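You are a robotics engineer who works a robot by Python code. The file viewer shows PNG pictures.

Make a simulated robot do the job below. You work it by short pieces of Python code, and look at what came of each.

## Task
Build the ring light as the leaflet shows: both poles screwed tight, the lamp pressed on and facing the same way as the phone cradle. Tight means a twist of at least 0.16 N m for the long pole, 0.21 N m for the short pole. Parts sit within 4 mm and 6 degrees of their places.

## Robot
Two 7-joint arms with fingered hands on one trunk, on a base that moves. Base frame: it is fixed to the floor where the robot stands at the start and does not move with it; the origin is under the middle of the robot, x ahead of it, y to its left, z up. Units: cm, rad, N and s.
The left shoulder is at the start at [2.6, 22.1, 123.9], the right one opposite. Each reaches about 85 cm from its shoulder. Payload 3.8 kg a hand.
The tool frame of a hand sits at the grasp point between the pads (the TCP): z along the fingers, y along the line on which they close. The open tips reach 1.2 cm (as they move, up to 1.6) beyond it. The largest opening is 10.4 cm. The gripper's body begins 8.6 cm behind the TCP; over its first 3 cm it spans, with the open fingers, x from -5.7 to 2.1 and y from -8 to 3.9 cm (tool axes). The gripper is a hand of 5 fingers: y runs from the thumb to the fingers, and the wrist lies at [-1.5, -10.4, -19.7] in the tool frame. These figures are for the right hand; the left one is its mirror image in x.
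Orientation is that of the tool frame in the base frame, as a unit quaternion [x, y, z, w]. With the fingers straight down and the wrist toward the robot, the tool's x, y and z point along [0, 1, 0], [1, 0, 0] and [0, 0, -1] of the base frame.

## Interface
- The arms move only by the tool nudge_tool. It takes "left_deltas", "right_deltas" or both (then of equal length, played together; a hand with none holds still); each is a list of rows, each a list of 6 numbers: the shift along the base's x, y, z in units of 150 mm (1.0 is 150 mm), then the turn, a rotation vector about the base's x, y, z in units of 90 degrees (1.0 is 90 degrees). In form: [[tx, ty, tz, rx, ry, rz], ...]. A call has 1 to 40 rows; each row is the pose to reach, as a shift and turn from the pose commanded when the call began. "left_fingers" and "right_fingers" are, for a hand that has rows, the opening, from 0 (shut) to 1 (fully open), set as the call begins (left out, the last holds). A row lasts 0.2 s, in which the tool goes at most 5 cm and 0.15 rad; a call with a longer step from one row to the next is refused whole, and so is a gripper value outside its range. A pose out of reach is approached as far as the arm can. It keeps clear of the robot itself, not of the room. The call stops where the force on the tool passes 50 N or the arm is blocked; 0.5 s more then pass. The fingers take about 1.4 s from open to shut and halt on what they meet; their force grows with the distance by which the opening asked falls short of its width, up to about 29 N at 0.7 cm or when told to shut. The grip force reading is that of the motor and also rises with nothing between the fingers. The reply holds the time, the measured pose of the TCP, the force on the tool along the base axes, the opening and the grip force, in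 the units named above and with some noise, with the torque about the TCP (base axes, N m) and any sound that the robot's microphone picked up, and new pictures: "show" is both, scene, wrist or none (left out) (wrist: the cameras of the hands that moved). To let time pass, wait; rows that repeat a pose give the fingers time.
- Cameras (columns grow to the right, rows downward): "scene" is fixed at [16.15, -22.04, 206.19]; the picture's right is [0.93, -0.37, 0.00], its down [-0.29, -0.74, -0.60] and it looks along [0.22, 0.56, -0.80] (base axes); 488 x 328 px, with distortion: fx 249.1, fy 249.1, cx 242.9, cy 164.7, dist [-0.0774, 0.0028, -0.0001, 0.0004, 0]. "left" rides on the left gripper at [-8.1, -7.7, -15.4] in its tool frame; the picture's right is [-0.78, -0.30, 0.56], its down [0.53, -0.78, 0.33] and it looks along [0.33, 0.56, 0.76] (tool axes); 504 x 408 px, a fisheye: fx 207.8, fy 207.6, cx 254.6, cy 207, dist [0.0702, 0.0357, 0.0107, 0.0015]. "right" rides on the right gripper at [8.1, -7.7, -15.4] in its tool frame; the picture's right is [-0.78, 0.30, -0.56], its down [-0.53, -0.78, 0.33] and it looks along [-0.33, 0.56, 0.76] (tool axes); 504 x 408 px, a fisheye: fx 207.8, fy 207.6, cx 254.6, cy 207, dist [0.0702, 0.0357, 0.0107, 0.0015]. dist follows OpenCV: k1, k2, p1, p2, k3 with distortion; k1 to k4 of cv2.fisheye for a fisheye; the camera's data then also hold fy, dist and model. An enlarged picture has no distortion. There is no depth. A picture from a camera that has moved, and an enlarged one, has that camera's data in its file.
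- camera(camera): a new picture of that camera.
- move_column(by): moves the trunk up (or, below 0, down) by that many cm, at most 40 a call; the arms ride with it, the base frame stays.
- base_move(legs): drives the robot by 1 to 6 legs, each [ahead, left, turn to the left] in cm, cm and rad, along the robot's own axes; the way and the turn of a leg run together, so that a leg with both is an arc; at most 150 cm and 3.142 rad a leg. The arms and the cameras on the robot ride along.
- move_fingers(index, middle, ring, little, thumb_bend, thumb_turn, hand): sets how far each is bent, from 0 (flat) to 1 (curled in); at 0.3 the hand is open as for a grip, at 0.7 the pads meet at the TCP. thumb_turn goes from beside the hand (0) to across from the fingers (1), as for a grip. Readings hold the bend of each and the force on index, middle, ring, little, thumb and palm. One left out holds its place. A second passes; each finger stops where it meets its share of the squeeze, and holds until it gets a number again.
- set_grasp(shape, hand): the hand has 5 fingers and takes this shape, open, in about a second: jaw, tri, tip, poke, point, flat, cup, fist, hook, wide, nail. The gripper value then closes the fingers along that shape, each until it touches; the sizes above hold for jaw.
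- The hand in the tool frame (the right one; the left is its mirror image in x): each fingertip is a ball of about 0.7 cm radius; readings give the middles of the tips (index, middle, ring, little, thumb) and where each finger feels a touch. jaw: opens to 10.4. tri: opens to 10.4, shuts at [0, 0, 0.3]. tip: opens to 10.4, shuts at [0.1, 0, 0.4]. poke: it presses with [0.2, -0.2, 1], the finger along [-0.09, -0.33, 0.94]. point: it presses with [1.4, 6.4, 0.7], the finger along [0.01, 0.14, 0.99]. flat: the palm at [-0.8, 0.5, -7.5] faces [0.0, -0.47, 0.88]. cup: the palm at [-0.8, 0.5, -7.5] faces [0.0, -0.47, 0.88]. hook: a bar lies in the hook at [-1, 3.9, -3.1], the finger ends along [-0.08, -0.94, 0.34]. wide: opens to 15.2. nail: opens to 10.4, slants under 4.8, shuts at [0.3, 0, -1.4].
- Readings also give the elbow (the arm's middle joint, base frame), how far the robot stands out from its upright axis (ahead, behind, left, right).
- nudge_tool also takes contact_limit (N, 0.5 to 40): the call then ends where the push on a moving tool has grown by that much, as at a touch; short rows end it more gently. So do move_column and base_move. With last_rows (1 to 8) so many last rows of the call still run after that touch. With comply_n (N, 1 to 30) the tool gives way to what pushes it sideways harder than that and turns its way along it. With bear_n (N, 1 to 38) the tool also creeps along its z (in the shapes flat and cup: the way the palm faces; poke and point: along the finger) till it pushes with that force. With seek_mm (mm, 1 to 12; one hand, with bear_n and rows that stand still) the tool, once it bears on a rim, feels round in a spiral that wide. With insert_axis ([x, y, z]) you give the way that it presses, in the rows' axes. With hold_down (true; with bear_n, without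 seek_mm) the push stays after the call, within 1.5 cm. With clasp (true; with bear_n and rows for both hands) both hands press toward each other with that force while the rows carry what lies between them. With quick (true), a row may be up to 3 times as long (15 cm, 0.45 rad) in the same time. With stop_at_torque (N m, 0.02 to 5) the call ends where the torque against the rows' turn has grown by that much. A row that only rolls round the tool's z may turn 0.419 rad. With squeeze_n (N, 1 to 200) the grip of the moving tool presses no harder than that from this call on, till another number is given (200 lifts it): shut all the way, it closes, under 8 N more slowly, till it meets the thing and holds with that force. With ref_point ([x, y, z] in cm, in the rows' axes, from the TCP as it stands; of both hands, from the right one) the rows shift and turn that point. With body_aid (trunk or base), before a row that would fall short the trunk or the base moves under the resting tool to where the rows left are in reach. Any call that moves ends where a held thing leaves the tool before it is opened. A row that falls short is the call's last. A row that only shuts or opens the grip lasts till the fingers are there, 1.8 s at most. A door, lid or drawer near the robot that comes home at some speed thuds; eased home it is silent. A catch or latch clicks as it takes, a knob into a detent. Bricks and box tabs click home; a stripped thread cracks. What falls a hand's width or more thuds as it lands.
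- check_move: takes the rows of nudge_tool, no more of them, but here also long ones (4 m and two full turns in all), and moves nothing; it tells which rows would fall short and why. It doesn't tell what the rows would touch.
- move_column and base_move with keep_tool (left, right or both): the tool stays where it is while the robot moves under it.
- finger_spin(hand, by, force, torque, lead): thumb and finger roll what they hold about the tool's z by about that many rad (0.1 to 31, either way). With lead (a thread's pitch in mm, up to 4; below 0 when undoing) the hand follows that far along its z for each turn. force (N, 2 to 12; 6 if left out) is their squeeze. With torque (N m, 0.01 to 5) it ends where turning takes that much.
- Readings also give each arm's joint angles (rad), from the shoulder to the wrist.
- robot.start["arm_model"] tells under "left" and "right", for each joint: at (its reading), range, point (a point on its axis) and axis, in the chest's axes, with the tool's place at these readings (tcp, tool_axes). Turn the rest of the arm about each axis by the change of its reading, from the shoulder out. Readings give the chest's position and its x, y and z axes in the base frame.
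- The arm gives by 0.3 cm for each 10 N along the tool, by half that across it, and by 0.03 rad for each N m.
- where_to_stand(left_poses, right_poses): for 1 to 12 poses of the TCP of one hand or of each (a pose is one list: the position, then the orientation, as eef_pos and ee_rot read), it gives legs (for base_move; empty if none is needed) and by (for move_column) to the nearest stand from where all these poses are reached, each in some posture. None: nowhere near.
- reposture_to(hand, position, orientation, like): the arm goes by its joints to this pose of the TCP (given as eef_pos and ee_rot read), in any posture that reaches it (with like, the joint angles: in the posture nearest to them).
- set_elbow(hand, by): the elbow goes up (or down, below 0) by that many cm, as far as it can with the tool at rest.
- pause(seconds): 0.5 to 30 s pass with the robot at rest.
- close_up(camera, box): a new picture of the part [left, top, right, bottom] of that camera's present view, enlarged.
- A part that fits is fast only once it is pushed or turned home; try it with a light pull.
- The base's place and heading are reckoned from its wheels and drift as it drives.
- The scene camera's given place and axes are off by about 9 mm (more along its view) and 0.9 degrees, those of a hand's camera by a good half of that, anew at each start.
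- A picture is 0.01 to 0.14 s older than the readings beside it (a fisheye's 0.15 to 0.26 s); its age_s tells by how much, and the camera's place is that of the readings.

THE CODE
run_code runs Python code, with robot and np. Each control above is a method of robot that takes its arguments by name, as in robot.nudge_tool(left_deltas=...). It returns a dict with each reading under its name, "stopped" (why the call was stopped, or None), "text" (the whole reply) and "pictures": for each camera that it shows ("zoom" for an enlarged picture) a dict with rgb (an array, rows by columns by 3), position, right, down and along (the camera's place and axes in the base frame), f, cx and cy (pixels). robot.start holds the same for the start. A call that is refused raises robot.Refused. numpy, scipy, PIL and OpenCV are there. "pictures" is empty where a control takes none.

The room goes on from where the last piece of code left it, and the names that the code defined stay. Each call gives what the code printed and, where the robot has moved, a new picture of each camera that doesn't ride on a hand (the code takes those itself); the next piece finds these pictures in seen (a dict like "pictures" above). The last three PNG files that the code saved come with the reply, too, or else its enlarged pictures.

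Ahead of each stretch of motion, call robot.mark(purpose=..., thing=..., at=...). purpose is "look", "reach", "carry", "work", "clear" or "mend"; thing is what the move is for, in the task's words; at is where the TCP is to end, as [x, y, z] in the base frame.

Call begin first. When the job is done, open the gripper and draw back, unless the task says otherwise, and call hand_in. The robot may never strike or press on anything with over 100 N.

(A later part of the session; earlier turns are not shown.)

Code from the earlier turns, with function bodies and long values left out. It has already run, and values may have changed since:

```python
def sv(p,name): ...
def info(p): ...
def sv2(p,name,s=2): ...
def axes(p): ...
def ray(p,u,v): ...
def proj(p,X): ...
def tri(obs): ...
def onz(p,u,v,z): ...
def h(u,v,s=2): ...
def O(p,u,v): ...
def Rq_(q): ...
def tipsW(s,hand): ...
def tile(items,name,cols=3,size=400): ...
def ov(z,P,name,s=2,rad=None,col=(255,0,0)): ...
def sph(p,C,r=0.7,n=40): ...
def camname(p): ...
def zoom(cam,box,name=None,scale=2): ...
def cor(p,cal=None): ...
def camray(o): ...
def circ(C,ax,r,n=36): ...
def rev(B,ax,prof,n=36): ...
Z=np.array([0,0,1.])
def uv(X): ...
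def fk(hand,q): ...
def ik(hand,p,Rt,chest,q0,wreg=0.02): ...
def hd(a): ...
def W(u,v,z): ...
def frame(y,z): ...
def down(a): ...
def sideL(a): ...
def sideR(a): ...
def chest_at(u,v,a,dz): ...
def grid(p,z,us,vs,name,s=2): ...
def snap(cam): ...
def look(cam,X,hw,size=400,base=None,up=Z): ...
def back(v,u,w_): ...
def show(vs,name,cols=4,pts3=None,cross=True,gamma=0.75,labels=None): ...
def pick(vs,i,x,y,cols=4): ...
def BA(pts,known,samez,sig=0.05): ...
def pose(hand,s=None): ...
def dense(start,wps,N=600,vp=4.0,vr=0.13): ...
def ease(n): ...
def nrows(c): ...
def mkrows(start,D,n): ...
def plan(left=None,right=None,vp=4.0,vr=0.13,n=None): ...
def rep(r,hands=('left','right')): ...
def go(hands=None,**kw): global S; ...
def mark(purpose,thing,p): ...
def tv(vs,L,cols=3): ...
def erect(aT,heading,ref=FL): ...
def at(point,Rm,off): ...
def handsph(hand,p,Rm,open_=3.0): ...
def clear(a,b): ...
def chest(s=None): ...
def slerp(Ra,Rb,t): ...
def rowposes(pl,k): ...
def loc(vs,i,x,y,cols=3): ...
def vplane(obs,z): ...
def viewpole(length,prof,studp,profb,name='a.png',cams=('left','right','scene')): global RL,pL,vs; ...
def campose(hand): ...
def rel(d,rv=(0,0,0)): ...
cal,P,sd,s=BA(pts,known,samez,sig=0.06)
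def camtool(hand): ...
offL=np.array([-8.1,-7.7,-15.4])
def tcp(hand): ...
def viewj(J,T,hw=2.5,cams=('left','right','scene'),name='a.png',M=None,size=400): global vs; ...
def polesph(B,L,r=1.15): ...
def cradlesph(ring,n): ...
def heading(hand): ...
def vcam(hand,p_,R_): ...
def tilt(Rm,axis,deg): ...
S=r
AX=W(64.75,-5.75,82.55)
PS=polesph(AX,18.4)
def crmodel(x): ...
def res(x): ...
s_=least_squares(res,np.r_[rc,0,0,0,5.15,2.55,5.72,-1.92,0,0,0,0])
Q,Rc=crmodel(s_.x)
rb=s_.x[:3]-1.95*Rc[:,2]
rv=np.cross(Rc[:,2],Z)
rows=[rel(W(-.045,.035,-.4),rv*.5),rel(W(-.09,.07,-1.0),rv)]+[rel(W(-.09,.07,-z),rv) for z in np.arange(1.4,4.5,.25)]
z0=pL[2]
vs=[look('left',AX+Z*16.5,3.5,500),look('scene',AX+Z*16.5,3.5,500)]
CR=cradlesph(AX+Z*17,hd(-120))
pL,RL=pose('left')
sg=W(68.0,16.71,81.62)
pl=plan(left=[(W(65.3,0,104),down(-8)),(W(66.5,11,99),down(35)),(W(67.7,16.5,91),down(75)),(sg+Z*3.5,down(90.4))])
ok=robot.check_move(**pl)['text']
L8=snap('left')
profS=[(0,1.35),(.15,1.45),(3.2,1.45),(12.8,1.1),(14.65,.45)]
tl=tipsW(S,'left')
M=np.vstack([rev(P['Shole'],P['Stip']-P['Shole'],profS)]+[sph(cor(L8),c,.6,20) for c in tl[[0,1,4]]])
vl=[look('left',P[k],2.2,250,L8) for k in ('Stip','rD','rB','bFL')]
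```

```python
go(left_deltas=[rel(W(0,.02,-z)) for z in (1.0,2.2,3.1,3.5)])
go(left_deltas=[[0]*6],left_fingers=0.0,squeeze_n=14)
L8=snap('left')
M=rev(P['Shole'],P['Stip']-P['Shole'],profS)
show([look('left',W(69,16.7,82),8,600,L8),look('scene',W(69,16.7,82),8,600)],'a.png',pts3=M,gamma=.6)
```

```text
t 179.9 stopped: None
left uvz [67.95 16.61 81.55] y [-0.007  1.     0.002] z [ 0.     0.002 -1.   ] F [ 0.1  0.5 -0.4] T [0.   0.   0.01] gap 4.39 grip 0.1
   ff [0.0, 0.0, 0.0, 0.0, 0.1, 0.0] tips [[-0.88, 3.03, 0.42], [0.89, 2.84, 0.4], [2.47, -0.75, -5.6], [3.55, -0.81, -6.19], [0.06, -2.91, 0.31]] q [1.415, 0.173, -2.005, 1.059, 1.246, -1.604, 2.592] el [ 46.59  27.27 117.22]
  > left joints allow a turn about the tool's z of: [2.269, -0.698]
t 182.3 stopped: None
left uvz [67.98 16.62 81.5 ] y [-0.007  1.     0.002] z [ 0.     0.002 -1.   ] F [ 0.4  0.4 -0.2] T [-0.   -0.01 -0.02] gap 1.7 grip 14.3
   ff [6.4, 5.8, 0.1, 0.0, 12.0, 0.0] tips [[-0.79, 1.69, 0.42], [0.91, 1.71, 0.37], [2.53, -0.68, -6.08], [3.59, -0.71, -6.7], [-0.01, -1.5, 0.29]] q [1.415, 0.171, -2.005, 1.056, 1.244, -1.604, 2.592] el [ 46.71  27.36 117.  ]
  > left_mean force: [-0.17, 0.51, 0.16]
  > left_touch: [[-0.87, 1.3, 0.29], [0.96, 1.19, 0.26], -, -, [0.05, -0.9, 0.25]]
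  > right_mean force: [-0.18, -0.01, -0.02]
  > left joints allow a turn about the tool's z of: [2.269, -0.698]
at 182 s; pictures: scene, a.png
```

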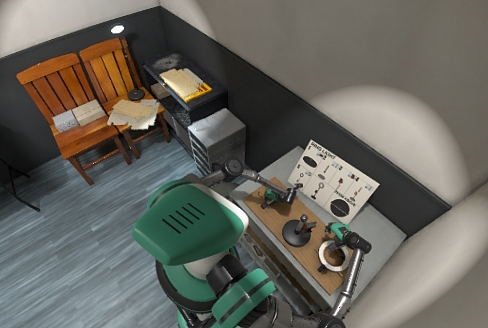

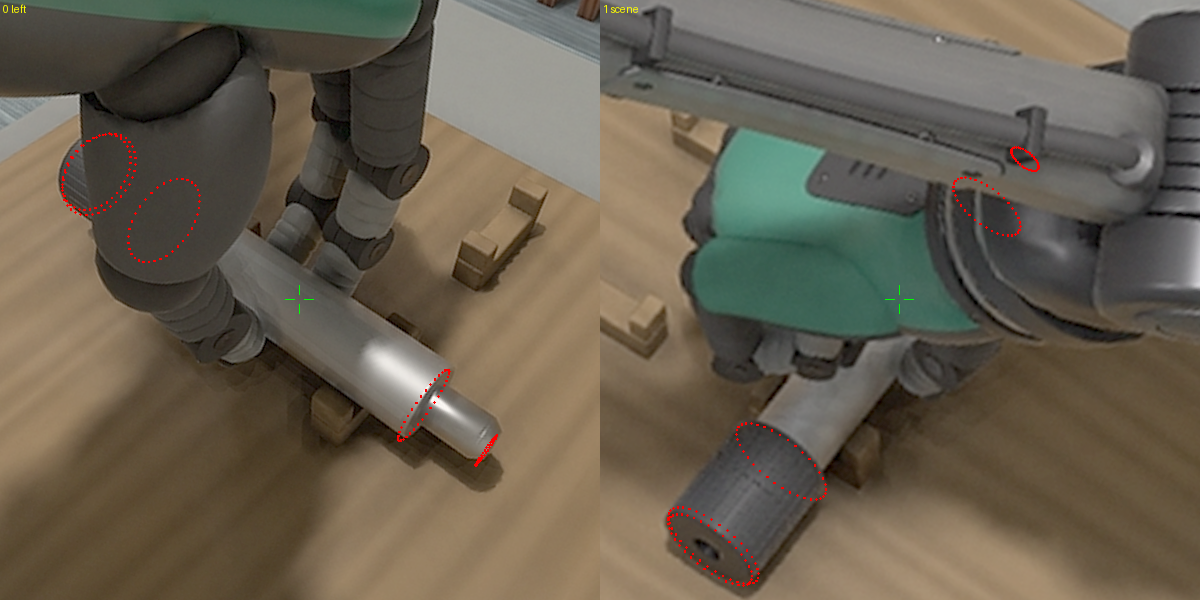

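```python
pL,RL=pose('left')
hT=np.array([7.62,0.10,0.32]); aT=np.array([-1,0.005,-0.015]); aT/=np.linalg.norm(aT)
TIP=AX+Z*18.45
ZT=np.array([0,0,1.])
q=np.array(S['left_joint angles'])
for ph in (-30,-45,-60,-80,-100,-120):
    p_,R_=at(TIP-0.9*Z,erect(aT,ph,ZT),hT); q,e,el,wr,mg=ik('left',p_,R_,chest(),q)
    print(ph,q.round(2),round(mg,2),uv(el).round(0),clear(handsph('left',p_,R_,1.6),CR))
hov=at(TIP+2.0*Z,erect(aT,-50,ZT),hT)
Rw2=(W(67,-17.5,107),down(55))
pl=plan(left=[(pL+Z*5,RL),(W(67,15,99),slerp(RL,hov[1],.35)),(W(65.5,6,110),slerp(RL,hov[1],.75)),(hov[0]+W(0,2.5,1.5),slerp(RL,hov[1],.97)),hov],right=[Rw2],vp=3.6,vr=.12)
for a,b_ in zip(rowposes(pl,'left'),rowposes(pl,'right')):
    Lh=handsph('left',*a,1.6); Sp=(np.array([a[0]+a[1]@(hT+aT*s) for s in np.arange(1,14.5,1)]),np.full(14,1.4))
    print(uv(a[0]),uv(a[0]+a[1]@hT),clear(Lh,PS)[0],clear(Sp,PS)[0],clear(Lh,CR)[0],clear(Lh,handsph('right',*b_,3))[0])
ok=robot.check_move(**pl)['text']; print(ok[:300])
```

```text
-30 [ 0.18 -0.08 -0.92  1.85 -1.29 -1.12  2.66] 0.32 [24. 20. 96.] (np.float64(2.1), 9, 5)
-45 [ 0.04 -0.04 -0.75  1.99 -1.05 -0.72  2.42] 0.36 [20. 22. 95.] (np.float64(2.9), 9, 5)
-60 [ 0.07  0.07 -0.64  2.05 -0.49 -0.52  2.07] 0.47 [21. 25. 95.] (np.float64(3.7), 10, 11)
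-80 [ 0.33  0.4  -0.7   1.98  0.27 -0.34  1.78] 0.54 [28. 35. 98.] (np.float64(4.1), 10, 11)
-100 [ 0.54  0.49 -0.74  1.76  1.7  -0.4   0.58] 0.75 [ 33.  37. 102.] (np.float64(4.5), 10, 11)
-120 [ 0.59  0.2  -0.47  1.42  1.82 -1.03  0.28] 0.61 [ 36.  30. 101.] (np.float64(4.5), 16, 23)
[67.98 16.62 83.43] [60.36 16.66 83.1 ] 5.7 19.6 11.0 16.1
[67.98 16.61 86.86] [60.36 16.7  86.45] 6.9 19.6 11.1 16.6
[67.9  16.53 89.63] [60.37 16.93 88.47] 9.1 19.8 11.8 18.1
[67.71 16.31 92.16] [60.36 16.99 90.24] 11.6 19.8 13.0 19.8
[67.47 15.98 94.49] [60.38 16.9  91.83] 14.1 19.5 14.6 21.6
[67.23 15.55 96.68] [60.47 16.66 93.31] 15.8 19.0 16.3 23.3
[67.02 15.05 98.79] [60.68 16.3  94.73] 16.3 18.4 18.1 24.1
[ 66.84  14.33 100.92] [60.99 15.67 96.21] 16.1 17.7 19.6 24.8
[ 66.62  13.2  103.1 ] [61.32 14.57 97.78] 15.7 16.7 19.7 24.6
[ 66.37  11.74 105.2 ] [61.68 13.1  99.34] 14.8 15.6 18.6 23.1
[ 66.1   10.02 107.12] [ 62.07  11.31 100.77] 13.9 14.2 17.4 21.5
[ 65.82   8.13 108.73] [ 62.48   9.3  101.98] 13.1 12.6 16.1 19.7
[ 65.52   6.14 109.93] [ 62.91   7.13 102.84] 12.2 10.7 14.6 17.8
[ 65.2    3.8  110.85] [ 63.33   4.57 103.5 ] 11.3 8.4 12.8 15.6
[ 64.86   0.92 111.64] [ 63.74   1.42 104.11] 9.6 5.9 10.8 12.9
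[ 64.58  -2.13 112.09] [ 64.22  -1.93 104.47] 7.5 3.7 8.9 10.1
[ 64.49  -4.58 111.49] [ 64.58  -4.58 103.87] 5.5 1.9 6.7 8.0
[ 64.51  -5.68 110.62] [ 64.75  -5.75 103.  ] 4.3 0.9 5.3 6.9
every row is in reach
left fingertips at the last pose, as now bent (base frame): [[64.6, 14.8, 111.4], [64.6, 14.8, 109.7], [57.8, 16.3, 108.2], [57.3, 16.7, 107.1], [62.8, 12.2, 110.6]]
right fingertips at the last pose, as now bent (base frame): [[69.1, 5.9, 106.7], [70.8, 5.4, 106.7], [71.2, 1.5
at 182 s; pictures: scene
```

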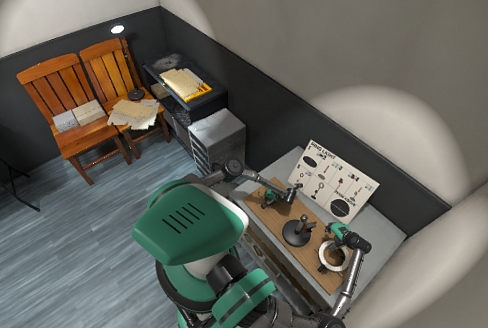

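```python
mark('carry','short pole',hov[0])
go(left_deltas=[rel([0,0,z]) for z in (0.8,2.4,4.2)])
if S['left_finger_gap']>1.4:
    pl=plan(left=[(W(67,15,99),slerp(RL,hov[1],.35)),(W(65.5,6,110),slerp(RL,hov[1],.75)),(hov[0]+W(0,2.5,1.5),slerp(RL,hov[1],.97)),hov],right=[Rw2],vp=3.6,vr=.12)
    go(**pl)
    viewpole(14.65,profS,TIP,[(0,.3),(-1.4,.4),(-1.45,1.6)])
```

```text
t 183.7 stopped: None
left uvz [68.01 16.67 85.79] y [-0.007  1.     0.002] z [ 0.     0.002 -1.   ] F [-0.4  0.5 -0.5] T [ 0.    0.01 -0.01] gap 1.71 grip 13.9
   ff [6.2, 6.3, 0.0, 0.0, 12.7, 0.0] tips [[-0.79, 1.69, 0.42], [0.91, 1.71, 0.37], [2.52, -0.5, -6.52], [3.56, -0.65, -6.98], [-0.01, -1.5, 0.29]] q [1.511, 0.223, -1.993, 1.176, 1.29, -1.667, 2.608] el [ 47.48  28.82 120.02]
  > left_touch: [[-0.78, 1.2, 0.29], [0.91, 1.19, 0.29], -, -, [0.13, -1.02, 0.28]]
  > left joints allow a turn about the tool's z of: [2.094, -0.873]
t 188.3 stopped: None
left uvz [ 64.49  -5.71 110.56] y [0.765 0.643 0.006] z [ 0.643 -0.765 -0.021] F [ 0.3  1.1 -0.6] T [ 0.01  0.02 -0.02] gap 1.63 grip 14.4
   ff [6.6, 5.8, 0.1, 0.1, 12.6, 0.0] tips [[-0.79, 1.69, 0.42], [0.91, 1.71, 0.37], [2.57, -0.38, -6.48], [3.65, -0.43, -6.96], [-0.04, -1.44, 0.27]] q [0.953, 0.464, -1.447, 2.07, -0.574, -1.312, 3.011] el [ 39.88  35.41 107.47]
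right uvz [ 66.97 -17.48 107.18] y [ 0.568  0.823 -0.004] z [-0.004 -0.003 -1.   ] F [ 0.2 -0.5  0.4] T [-0.01 -0.03  0.02] gap 4.42 grip 0.2
   ff [0.0, 0.1, 0.0, 0.0, 0.1, 0.1] tips [[0.9, 2.88, 0.42], [-0.94, 2.89, 0.39], [-2.45, -0.72, -5.64], [-3.72, -0.84, -6.15], [-0.03, -3.04, 0.33]] q [1.033, 0.942, -0.726, 1.738, 1.504, -1.347, -0.358] el [ 35.38 -41.49 115.31]
  > left_touch: [[-0.8, 1.21, 0.25], [0.91, 1.23, 0.39], -, -, [-0.01, -0.99, 0.32]]
  > left joints allow a turn about the tool's z of: [6.283, -1.745]
  > right joints allow a turn about the tool's z of: [3.491, -2.443]
hole [ 64.71  -5.74 102.94] axis [  0.32  -0.49 100.  ]
at 188 s; pictures: scene, a.png
```

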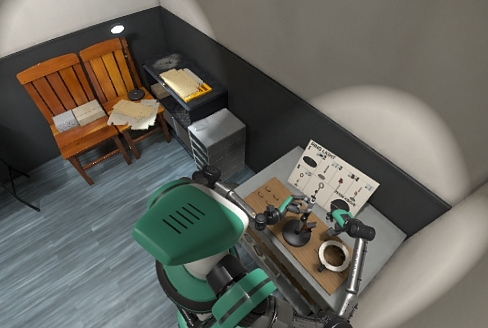

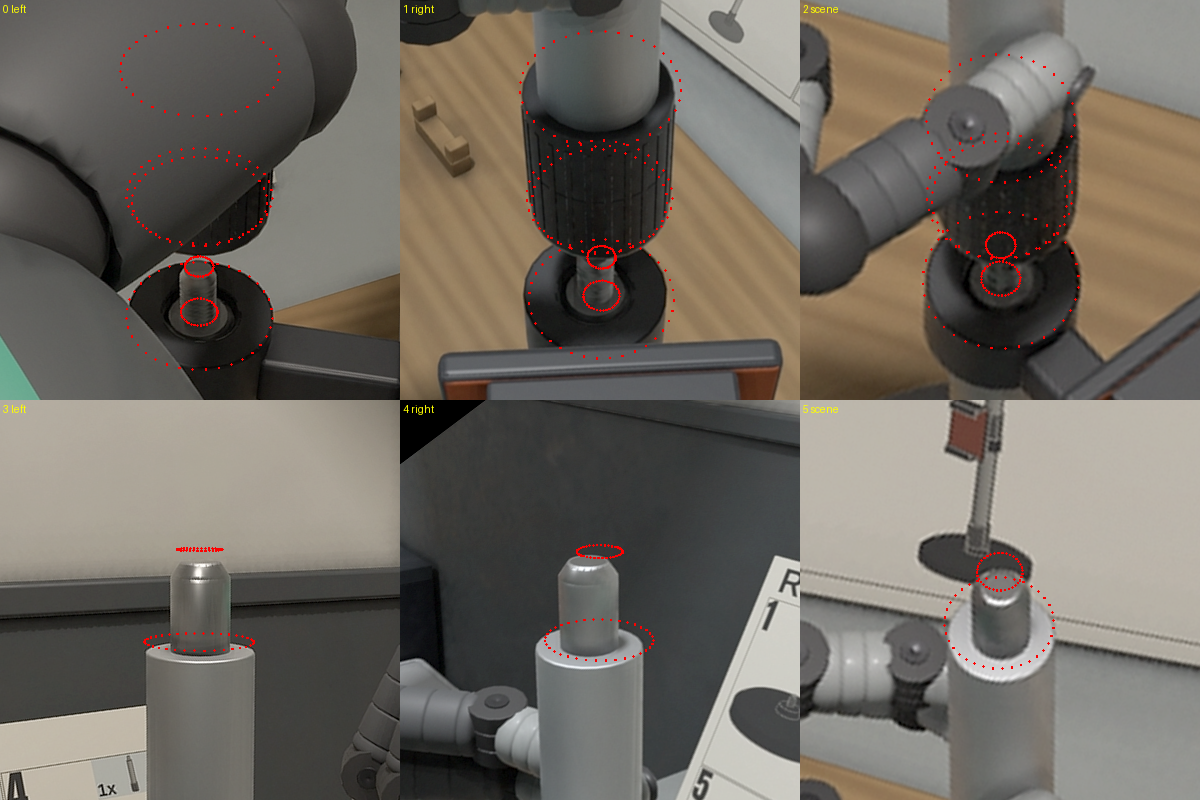

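```python
vs=[look(c,TIP+Z*1.0,2.6,520) for c in ('left','right')]; show(vs,'a.png',cols=2,gamma=.45)
for v in vs: print(uv(v['right']),np.degrees(np.arcsin(-v['along'][2])))
```

```text
[-0.38 -0.93  0.  ] 43.21474442082943
[ 0.83 -0.55  0.  ] 51.68506813213803
at 188 s; pictures: a.png
```

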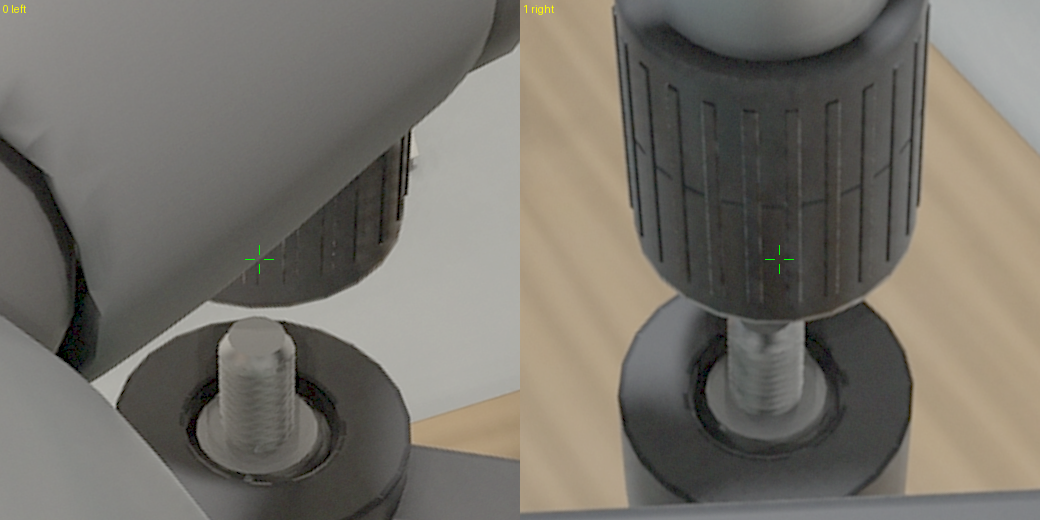

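```python
pL,RL=pose('left'); rv=np.cross(Z,W(.161,-.066,0))/14.6
hT=hT+np.array([0.25,0,0]); z0=0.5*(pL[2]+campose('left')[0][2]-(RL@offL)[2])
mark('carry','short pole',pL-2.6*Z)
rows=[rel(W(-.05,.04,-.5),rv*.6),rel(W(-.08,.07,-1.0),rv),rel(W(-.08,.07,-1.3),rv)]+[rel(W(-.08,.07,-z),rv) for z in np.arange(1.45,3.0,.13)]
go(left_deltas=rows,ref_point=(RL@hT).tolist(),contact_limit=3.5)
pL,RL=pose('left'); print('dz',0.5*(pL[2]+campose('left')[0][2]-(RL@offL)[2])-z0)
vs=[look(c,TIP+Z*0,2.6,520) for c in ('left','right')]; show(vs,'a.png',cols=2,gamma=.45)
```

```text
t 192.0 stopped: stopped in row 15 (left hand): the force on the tool changed by as much as was asked; the commanded pose now lies on the row's line, as far along as the tool got
left uvz [ 64.54  -5.74 107.93] y [0.766 0.643 0.004] z [ 0.643 -0.765 -0.028] F [ 0.6 -0.1  1.6] T [-0.02 -0.02 -0.01] gap 1.63 grip 13.9
   ff [6.6, 6.6, 0.0, 0.1, 12.7, 0.1] tips [[-0.79, 1.69, 0.42], [0.91, 1.71, 0.37], [2.57, -0.38, -6.48], [3.65, -0.43, -6.96], [-0.04, -1.44, 0.27]] q [0.497, 0.349, -1.091, 2.032, -0.78, -1.051, 2.747] el [31.71 32.4  98.98]
  > left_touch: [[-0.85, 1.17, 0.37], [0.87, 1.18, 0.42], -, -, [-0.07, -0.84, 0.29]]
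  > left joints allow a turn about the tool's z of: [6.283, -1.92]
  > stopped in row 15 (left hand): the force on the tool changed by as much as was asked; the commanded pose now lies on the row's line, as far along as the tool got
dz -2.7144110144721907
at 192 s; pictures: scene, a.png
```

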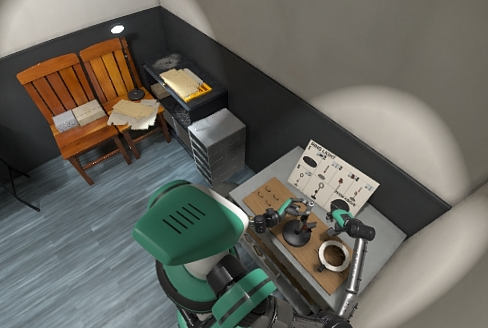

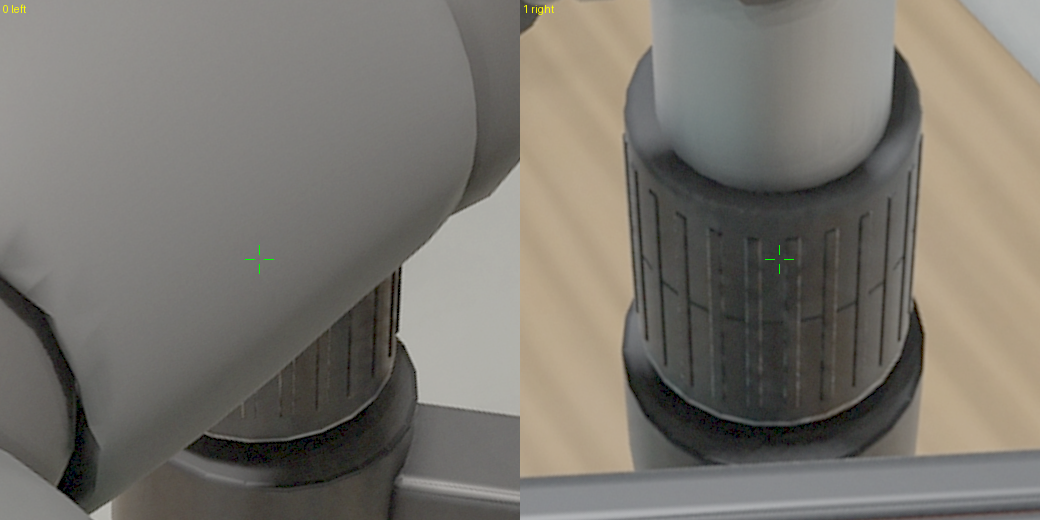

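```python
pL,RL=pose('left'); axo=RL@np.array([0,0.10,0.32])
mark('work','short pole',pL)
go(left_deltas=[rel([0,0,-.05*f],[0,0,-np.radians(35)*f]) for f in ease(7)[0]],ref_point=axo.tolist(),contact_limit=8)
mark('clear','short pole',pose('left')[0])
go(left_deltas=[[0]*6],left_fingers=0.5)
viewj(TIP-Z*0.5,TIP+Z*13.3,hw=2.5)
```

```text
t 193.9 stopped: None
left uvz [ 64.58  -5.53 107.97] y [0.996 0.089 0.004] z [ 0.089 -0.996 -0.027] F [ 0.  -0.6  2. ] T [-0.02  0.01  0.04] gap 1.65 grip 14.2
   ff [6.2, 6.4, 0.1, 0.0, 13.2, 0.0] tips [[-0.79, 1.69, 0.42], [0.87, 1.76, 0.27], [2.57, -0.38, -6.48], [3.65, -0.43, -6.96], [-0.02, -1.48, 0.35]] q [0.684, 0.653, -1.047, 1.946, -0.169, -0.255, 2.574] el [ 34.13  40.54 105.04]
  > left_touch: [[-0.82, 1.18, 0.31], [0.84, 1.23, 0.39], -, -, [0.05, -1.01, 0.26]]
  > left joints allow a turn about the tool's z of: [6.283, -3.142]
t 195.6 stopped: None
left uvz [ 64.61  -5.63 107.76] y [0.996 0.091 0.005] z [ 0.091 -0.995 -0.029] F [ 0.5 -0.1 -1.3] T [0.   0.01 0.05] gap 5.13 grip 0.0
   ff [0.0, 0.0, 0.0, 0.0, 0.1, 0.0] tips [[-0.9, 3.27, 0.36], [0.87, 3.25, 0.41], [2.52, -0.73, -5.6], [3.63, -0.76, -6.21], [-0.02, -3.36, 0.38]] q [0.684, 0.653, -1.047, 1.946, -0.171, -0.257, 2.574] el [ 34.13  40.54 105.04]
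  > left_mean force: [-0.17, -0.23, 0.63]
  > right_mean force: [0.05, 0.08, 0.05]
  > left joints allow a turn about the tool's z of: [6.283, -3.142]
at 196 s; pictures: scene, a.png
```

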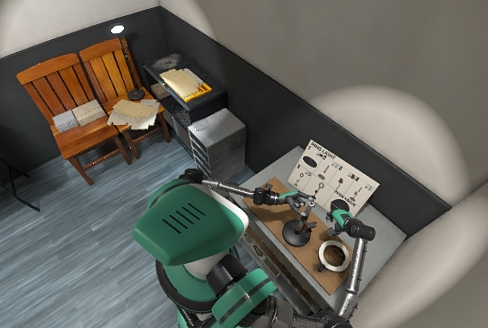

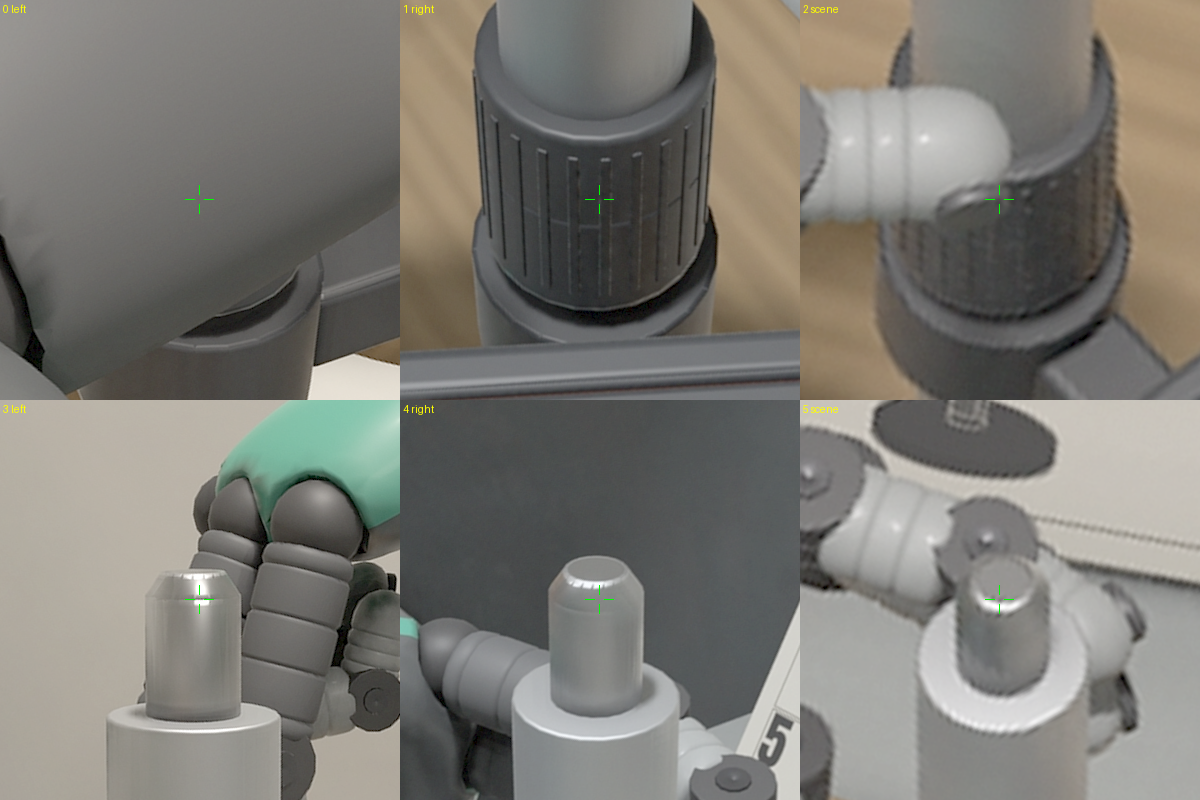

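```python
T2,e=tv(vs,[(3,194,573),(4,596,569),(5,1002,574)]); print(uv(T2),e)
T2=W(64.75,-5.70,114.7)
pL,RL=pose('left'); RLh=erect(np.array([-1.,0,0]),-85,ZT)
lh=at(AX+Z*9.3,RLh,np.array([0,0.1,0.32]))
Rs=down(50); sp=T2-Rs@np.array([0.03,0,-0.6])
pl=plan(left=[(pL+hd(95)*1.8-Z*4,RL),(lh[0]+hd(95)*1.8+Z*4,RLh),lh],right=[(W(66.5,-14,114.5),down(54)),(W(65.1,-7.3,118),down(51)),(sp+Z*2.6,Rs)])
PS2=polesph(AX,32.2)
for a,b_ in zip(rowposes(pl,'left'),rowposes(pl,'right')):
    Lh=handsph('left',*a,3.3); Rh=handsph('right',*b_,3)
    print(uv(a[0]),uv(b_[0]),clear(Lh,PS2)[0],clear(Lh,CR)[0],clear(Rh,PS2)[0],clear(Lh,Rh)[0])
ok=robot.check_move(**pl)['text']; print(ok[:300])
```

```text
[ 64.81  -5.7  114.67] [0.04, 0.07, 0.08]
[ 64.52  -4.62 106.1 ] [ 66.95 -16.97 109.22] 1.3 3.4 6.1 8.0
[ 64.46  -3.79 102.72] [ 66.72 -15.39 112.69] 1.6 4.1 4.8 10.9
[64.46 -3.68 99.18] [ 66.29 -12.87 115.51] 1.7 4.2 3.3 15.0
[64.47 -3.65 95.65] [ 65.6   -9.64 117.43] 1.7 4.7 1.6 19.4
[64.56 -4.68 93.04] [ 64.99  -6.76 117.8 ] 1.3 5.5 1.8 20.9
[64.62 -5.44 91.85] [ 64.77  -5.72 116.7 ] 1.3 6.1 1.6 19.8
every row is in reach
left fingertips at the last pose, as now bent (base frame): [[66.6, 14.8, 92.8], [66.6, 14.7, 91.0], [60.6, 18.8, 89.4], [60.3, 19.3, 88.3], [60.3, 12.3, 91.9]]
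right fingertips at the last pose, as now bent (base frame): [[63.8, 16.5, 116.3], [65.5, 15.8, 116.3], [65.6, 11.9,
at 196 s; pictures: scene
```

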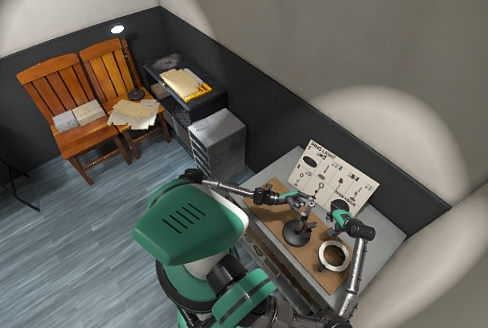

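```python
mark('reach','short pole',sp)
r=robot.set_grasp(shape='tip',hand='right'); S=r
pl=plan(left=[(pL+hd(95)*1.8-Z*4,RL),(lh[0]+hd(95)*1.8+Z*4,RLh),lh],right=[(W(66.5,-14,114.5),down(54)),(W(65.1,-7.3,118),down(51)),(sp+Z*2.6,Rs)],n=9)
go(**pl,right_fingers=0.3)
b={c:snap(c) for c in ('left','right')}
M=np.vstack([rev(AX,Z,[(9.3,1.1),(12,1.1),(30.3,1.1),(32.15,.42)])]+[sph(cor(b[c]),x,.6,16) for c in b for x in tipsW(S,c)[[0,4]]])
vs=[look('left',AX+Z*9.5,4,500,b['left']),look('right',T2,4,500,b['right'])]; show(vs,'a.png',pts3=M,gamma=.6)
```

```text
t 199.5 stopped: None
left uvz [64.6  -5.27 91.95] y [ 0.997  0.082 -0.   ] z [ 0.082 -0.997  0.002] F [ 0.1  0.5 -0.8] T [-0.01 -0.01  0.01] gap 5.13 grip 0.0
   ff [0.1, 0.0, 0.1, 0.1, 0.0, 0.0] tips [[-0.9, 3.27, 0.36], [0.87, 3.25, 0.41], [2.52, -0.73, -5.6], [3.63, -0.76, -6.21], [-0.02, -3.36, 0.38]] q [0.307, 0.368, -0.799, 1.503, -0.34, 0.194, 2.344] el [27.7  33.45 97.57]
right uvz [ 64.72  -5.84 116.73] y [0.642 0.767 0.002] z [ 0.001  0.002 -1.   ] F [-0.1  0.6  1.1] T [-0.03  0.02  0.  ] gap 3.28 grip 0.0
   ff [0.1, 0.1, 0.0, 0.1, 0.0, 0.1] tips [[-0.05, 2.28, 0.41], [-0.94, -0.48, -4.69], [-2.51, -0.67, -5.53], [-3.6, -0.84, -6.11], [0.02, -2.4, 0.33]] q [1.295, 0.682, -0.799, 1.822, 1.358, -1.522, 0.101] el [ 41.68 -36.11 118.65]
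  > left joints allow a turn about the tool's z of: [1.222, -1.047]
  > right joints allow a turn about the tool's z of: [3.142, -1.92]
at 200 s; pictures: scene, a.png
```

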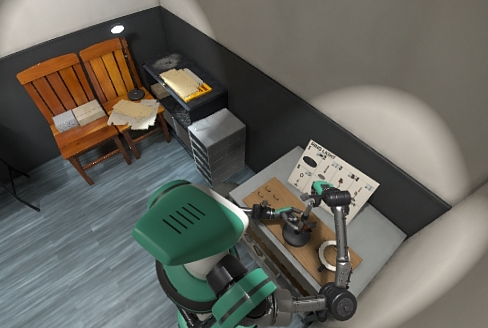

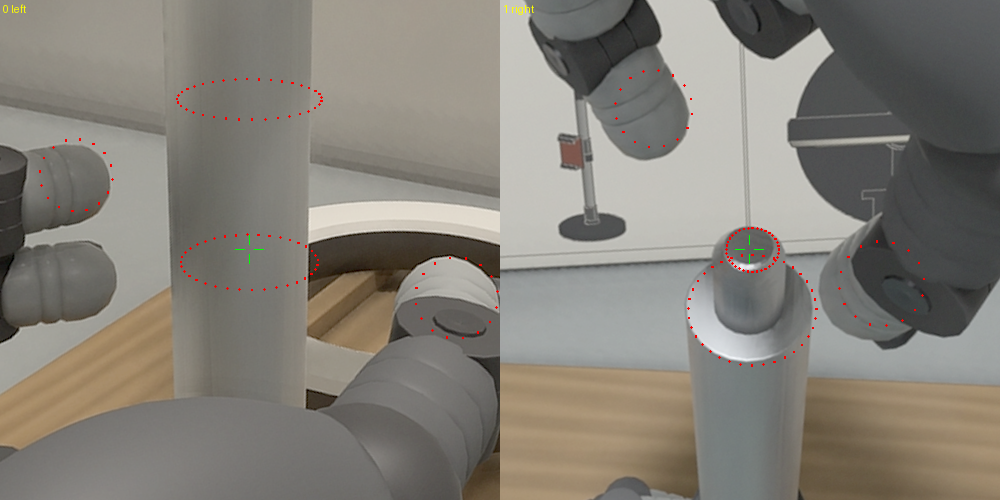

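```python
go(left_deltas=[rel(W(.15,0,0)*f) for f in (.4,.8,1)],right_deltas=[rel(W(.03,.05,-2.62)*f) for f in (.35,.8,1)],left_fingers=0.33)
mark('work','long pole',pose('left')[0])
go(left_deltas=[[0]*6]*2,left_fingers=0.0,squeeze_n=200,comply_n=3)
mark('work','short pole',sp-Z*.4)
r=robot.finger_spin(hand='right',by=26.0,force=8,torque=0.06,lead=1.25); S=r; rep(r)
viewj(TIP-Z*1.5,T2-Z*1.5,hw=3,cams=('left','right'),size=500)
```

```text
t 200.6 stopped: None
left uvz [64.87 -5.34 91.81] y [ 0.997  0.079 -0.   ] z [ 0.079 -0.997  0.002] F [ 0.3  0.6 -0.8] T [ 0.    0.   -0.02] gap 3.28 grip 0.1
   ff [0.1, 0.0, 0.0, 0.0, 0.0, 0.0] tips [[-0.92, 2.37, 0.38], [0.9, 2.4, 0.39], [2.48, -0.69, -5.48], [3.63, -0.76, -6.21], [0.01, -2.6, 0.28]] q [0.309, 0.365, -0.799, 1.497, -0.34, 0.194, 2.344] el [27.39 33.28 97.29]
right uvz [ 64.79  -5.7  114.03] y [0.642 0.767 0.002] z [ 0.001  0.002 -1.   ] F [-0.2  0.8 -0.4] T [-0.   -0.01  0.02] gap 3.28 grip 0.0
   ff [0.1, 0.0, 0.0, 0.0, 0.0, 0.1] tips [[-0.05, 2.28, 0.41], [-0.94, -0.48, -4.69], [-2.51, -0.67, -5.53], [-3.6, -0.84, -6.11], [0.02, -2.4, 0.33]] q [1.237, 0.703, -0.812, 1.848, 1.328, -1.475, 0.093] el [ 40.97 -36.54 117.16]
  > left joints allow a turn about the tool's z of: [1.222, -1.047]
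  > right joints allow a turn about the tool's z of: [3.316, -2.443]
t 202.0 stopped: None
left uvz [64.93 -5.51 91.97] y [ 0.997  0.08  -0.002] z [ 0.08  -0.997  0.002] F [-1.2 -1.3 -0.4] T [-0.05  0.01  0.01] gap 1.38 grip 29.7
   ff [14.5, 13.5, 0.0, 0.1, 28.8, 0.0] tips [[-0.79, 1.35, 0.41], [0.82, 1.42, 0.34], [2.52, -0.72, -5.91], [3.57, -0.68, -6.62], [-0.03, -1.56, 0.29]] q [0.311, 0.365, -0.801, 1.499, -0.34, 0.192, 2.344] el [27.83 33.33 97.52]
  > left_mean force: [0.12, -0.39, -0.03]
  > left_touch: [[-0.78, 1.02, 0.44], [0.76, 1.05, 0.31], -, -, [-0.01, -1.25, 0.23]]
  > right_mean force: [-0.03, 0.03, 0.32]
  > left joints allow a turn about the tool's z of: [1.222, -1.047]
t 264.4 stopped: None
left uvz [64.97 -5.47 92.  ] y [ 0.996  0.084 -0.004] z [ 0.084 -0.996 -0.001] F [ 0.4 -2.5  2.8] T [-0.04  0.02 -0.02] gap 1.16 grip 29.4
   ff [15.6, 12.4, 0.0, 0.0, 27.8, 0.0] tips [[-0.56, 1.34, 0.51], [0.82, 1.42, 0.34], [2.52, -0.41, -6.6], [3.76, -0.46, -7.06], [0.13, -1.66, 0.36]] q [0.314, 0.37, -0.806, 1.504, -0.337, 0.183, 2.349] el [27.87 33.51 97.26]
right uvz [ 64.8   -5.69 113.94] y [-0.012 -1.     0.009] z [ 0.009 -0.009 -1.   ] F [0.6 0.7 0.2] T [-0.    0.02 -0.01] gap 1.67 grip 0.0
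   ff [0.1, 0.0, 0.0, 0.0, 0.0, 0.0] tips [[0.06, 1.64, 0.36], [-0.87, -0.39, -4.73], [-2.51, -0.72, -5.54], [-3.6, -0.91, -6.22], [0.01, -1.69, 0.28]] q [2.089, 0.192, -1.916, 1.365, 1.731, -2.011, 2.587] el [ 44.7  -22.5  136.27]
  > left_mean force: [0.37, -1.97, 1.97]
  > left_touch: [[-0.61, 0.98, 0.43], [0.83, 1.01, 0.25], -, -, [0.05, -1.21, 0.21]]
  > right_mean force: [-0.31, 0.02, -0.18]
  > fingers rolled: 13.683
  > strokes: 8
at 264 s; pictures: scene, a.png
```

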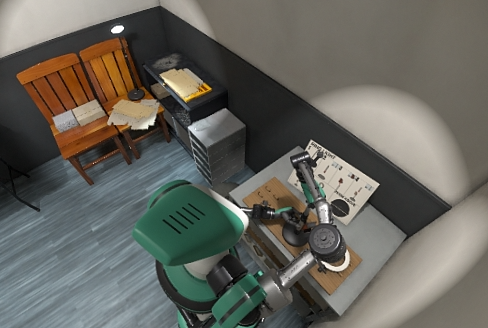

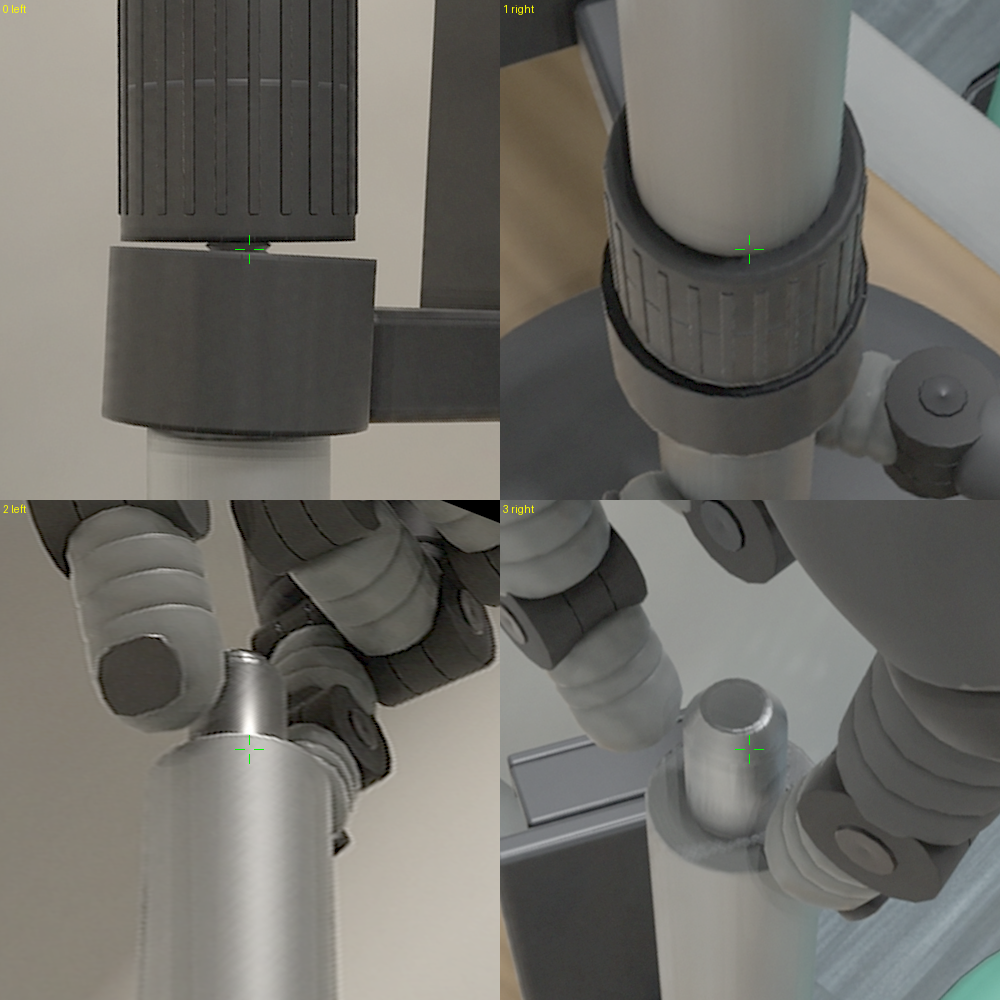

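```python
print('\n'.join(l for l in r['text'].split('\n') if not l.startswith(('left_','right_'))))
show([look('left',TIP-Z*1.4,1.8,720)],'a.png',gamma=.5,cross=False)
print(heading('right'))
```

```text
time_s: 264.4
trunk travel left (down, up): [-31.5, 14.1]
robot x, y, heading: [14.46, 7.04, 0.299]
stands out: [54.2, 35.2, 38.5, 34.8]
chest position: [12.98, 6.9, 124.39]
chest axes: [[0.955, 0.2915, -0.0544], [-0.2919, 0.9564, 0.0003], [0.0521, 0.0156, 0.9985]]
fingers rolled: 13.683
strokes: 8
-90.7
at 264 s; pictures: a.png
```

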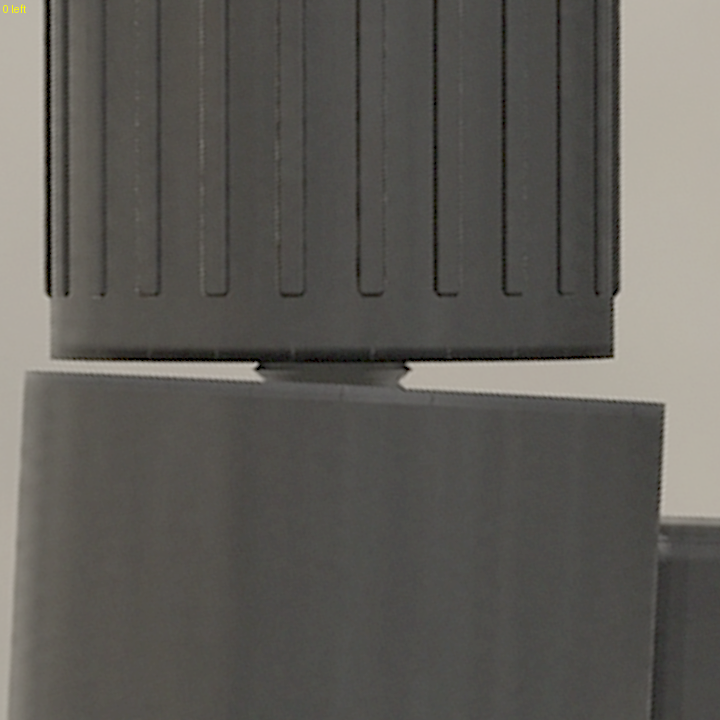

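```python
def roll(total,step=0.33,ref=None,z0=0,pre=[]):
    n=1
    while ease(n)[1]*step<abs(total): n+=1
    return [rel([0,0,z0],[0,0,total*f]) for f in ease(n)[0]]
pR,RR=pose('right'); ang=np.radians(105-heading('right'))
rows=[rel([0,0,1.0],[0,0,.1]),rel([0,0,2.3],[0,0,.24])]+[rel([0,0,2.3],[0,0,.24+(ang-.24)*f]) for f in ease(11)[0]]
print(np.round(np.array(rows)[:,5]*np.pi/2,2))
try:
    print(robot.check_move(right_deltas=rows)['text'][:300])
except Exception as e: print(e)
```

```text
[0.1  0.24 0.42 0.74 1.07 1.4  1.72 2.05 2.37 2.7  3.02 3.29 3.42]
every row is in reach
right fingertips at the last pose, as now bent (base frame): [[62.7, 15.0, 115.8], [64.7, 13.8, 121.0], [66.2, 14.4, 121.8], [67.3, 14.8, 122.4], [64.5, 12.2, 115.9]]
at 264 s; pictures: scene
```

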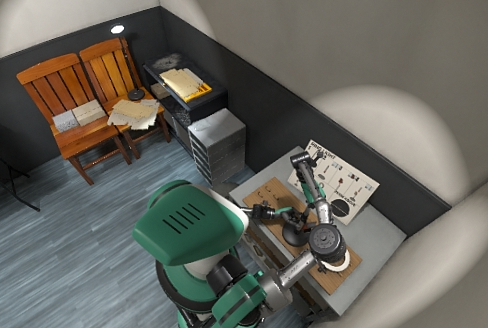

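```python
AXS=W(64.82,-5.68,0)
mark('reach','short pole',AXS+Z*111.4)
go(right_deltas=rows,right_fingers=0.3)
r=robot.set_grasp(shape='tri',hand='right'); S=r
Rs=down(105); g=AXS+Z*111.5-Rs@np.array([0.02,-0.05,0])
go(**plan(right=[(g,Rs)],vp=1.3),right_fingers=0.36)
b={c:snap(c) for c in ('left','right')}
M=np.vstack([rev(AXS,Z,[(110,1.1),(112.6,1.1),(114.4,.42)])]+[sph(cor(b['right']),x,.6,16) for x in tipsW(S,'right')[[0,1,4]]])
vs=[look('left',AXS+Z*112,4,500,b['left']),look('right',AXS+Z*112,4,500,b['right'])]; show(vs,'a.png',pts3=M,gamma=.6)
```

```text
t 267.6 stopped: None
right uvz [ 64.66  -5.66 116.3 ] y [-0.266  0.964  0.021] z [-0.012  0.018 -1.   ] F [-0.3  0.1 -0.1] T [0.02 0.01 0.02] gap 2.88 grip 0.1
   ff [0.1, 0.0, 0.1, 0.0, 0.1, 0.0] tips [[-0.04, 2.23, 0.37], [-0.97, -0.36, -4.76], [-2.51, -0.72, -5.54], [-3.6, -0.91, -6.22], [-0.04, -2.34, 0.22]] q [1.817, 0.641, -1.52, 1.34, 2.283, -1.468, -1.098] el [ 42.78 -34.22 128.93]
  > left_touch: [[-0.57, 0.94, 0.44], [0.92, 1.09, 0.24], -, -, [0.06, -1.2, 0.17]]
  > right joints allow a turn about the tool's z of: [4.189, -0.873]
t 270.1 stopped: None
right uvz [ 64.88  -5.72 111.5 ] y [-0.262  0.965 -0.001] z [-0.002 -0.002 -1.   ] F [ 0.3 -0.3  0.4] T [0.03 0.01 0.  ] gap 3.55 grip 0.1
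   ff [0.1, 0.1, 0.0, 0.0, 0.1, 0.0] tips [[0.75, 2.29, 0.32], [-0.93, 2.4, 0.33], [-2.51, -0.72, -5.54], [-3.6, -0.77, -6.25], [0.07, -1.78, 0.1]] q [1.745, 0.66, -1.553, 1.389, 2.229, -1.389, -1.124] el [ 42.98 -34.88 127.74]
  > left_touch: [[-0.62, 1.06, 0.44], [0.88, 1.03, 0.2], -, -, [0.16, -1.25, 0.2]]
  > right joints allow a turn about the tool's z of: [4.189, -1.745]
at 270 s; pictures: scene, a.png
```

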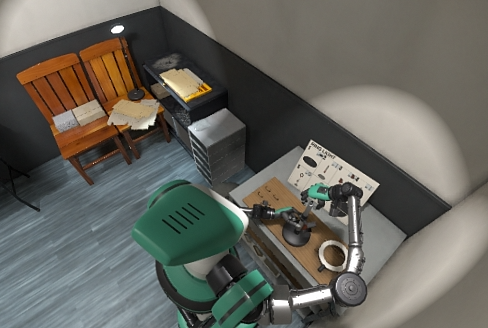

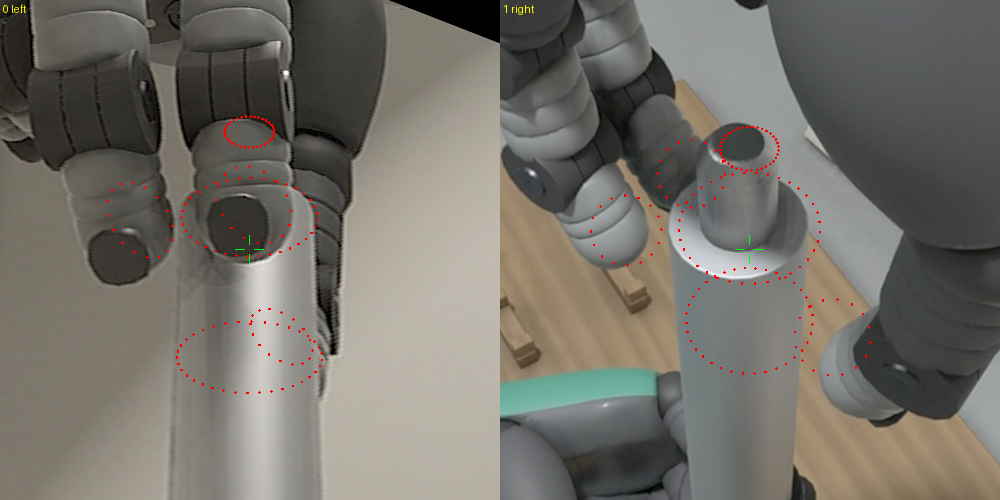

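```python
mark('work','short pole',g)
go(right_deltas=[rel(W(-.1,.08,0))]+[rel(W(-.1,.08,0))]*2,right_fingers=0.0,comply_n=3)
def gapview():
    v=look('left',TIP-Z*1.4,1.8,400); return v
gv=[gapview()]
rows=roll(-np.radians(175),0.18); print(len(rows))
go(hands=['left','right'],right_deltas=rows,stop_at_torque=0.13)
gv.append(gapview()); show(gv,'a.png',gamma=.5,cross=False); print(heading('right'))
```

```text
t 271.3 stopped: None
right uvz [ 64.78  -5.35 111.48] y [-0.264  0.965 -0.001] z [-0.002 -0.002 -1.   ] F [-0.3  1.9  0.2] T [-0.   -0.01  0.02] gap 1.76 grip 15.2
   ff [0.6, 1.8, 0.0, 0.1, 0.0, 0.1] tips [[0.89, 1.31, 0.39], [-0.79, 1.09, 0.56], [-2.52, -0.71, -5.47], [-3.6, -0.77, -6.25], [-0.01, -2.39, 0.36]] q [1.745, 0.658, -1.553, 1.395, 2.227, -1.386, -1.119] el [ 42.99 -34.8  127.38]
  > left_mean force: [1.0, -2.08, 3.49]
  > left_touch: [[-0.61, 0.93, 0.44], [0.94, 1.03, 0.25], -, -, [0.21, -1.15, 0.21]]
  > right_mean force: [-0.14, 0.91, 0.59]
  > right_touch: [[0.64, 0.85, 0.4], [-0.45, 0.7, 0.54], -, -, -]
  > right joints allow a turn about the tool's z of: [4.189, -1.745]
19
t 275.7 stopped: None
left uvz [64.93 -5.22 92.16] y [ 0.996  0.084 -0.004] z [ 0.084 -0.996 -0.001] F [ 3.7 -0.3  3.8] T [-0.01  0.06 -0.03] gap 1.26 grip 28.8
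   ff [17.1, 13.2, 0.0, 0.0, 26.9, 0.0] tips [[-0.61, 1.38, 0.34], [0.84, 1.37, 0.35], [2.52, -0.41, -6.6], [3.76, -0.46, -7.06], [0.21, -1.61, 0.27]] q [0.314, 0.368, -0.801, 1.497, -0.346, 0.188, 2.36] el [27.9  33.75 97.84]
right uvz [ 64.53  -5.66 111.6 ] y [ 0.338 -0.941 -0.004] z [ 0.004  0.006 -1.   ] F [-6.  -1.2 -0.6] T [-0.13 -0.04  0.07] gap 0.75 grip 28.9
   ff [21.7, 12.6, 0.0, 0.1, 24.3, 0.0] tips [[0.97, 1.25, 0.49], [-0.93, 0.3, 0.23], [-2.52, -0.47, -6.55], [-3.7, -0.65, -7.03], [0.01, -1.59, 0.24]] q [2.119, 0.283, -1.957, 1.583, 1.607, -1.822, 2.37] el [ 44.18 -24.53 137.09]
  > left_touch: [[-0.58, 0.99, 0.42], [0.92, 0.98, 0.13], -, -, [0.2, -1.22, 0.19]]
  > right_touch: [[0.92, 0.87, 0.47], [-0.51, 0.16, 0.6], -, -, [0.24, -1.21, 0.19]]
  > right joints allow a turn about the tool's z of: [1.222, -4.712]
-70.3
at 276 s; pictures: scene, a.png
```

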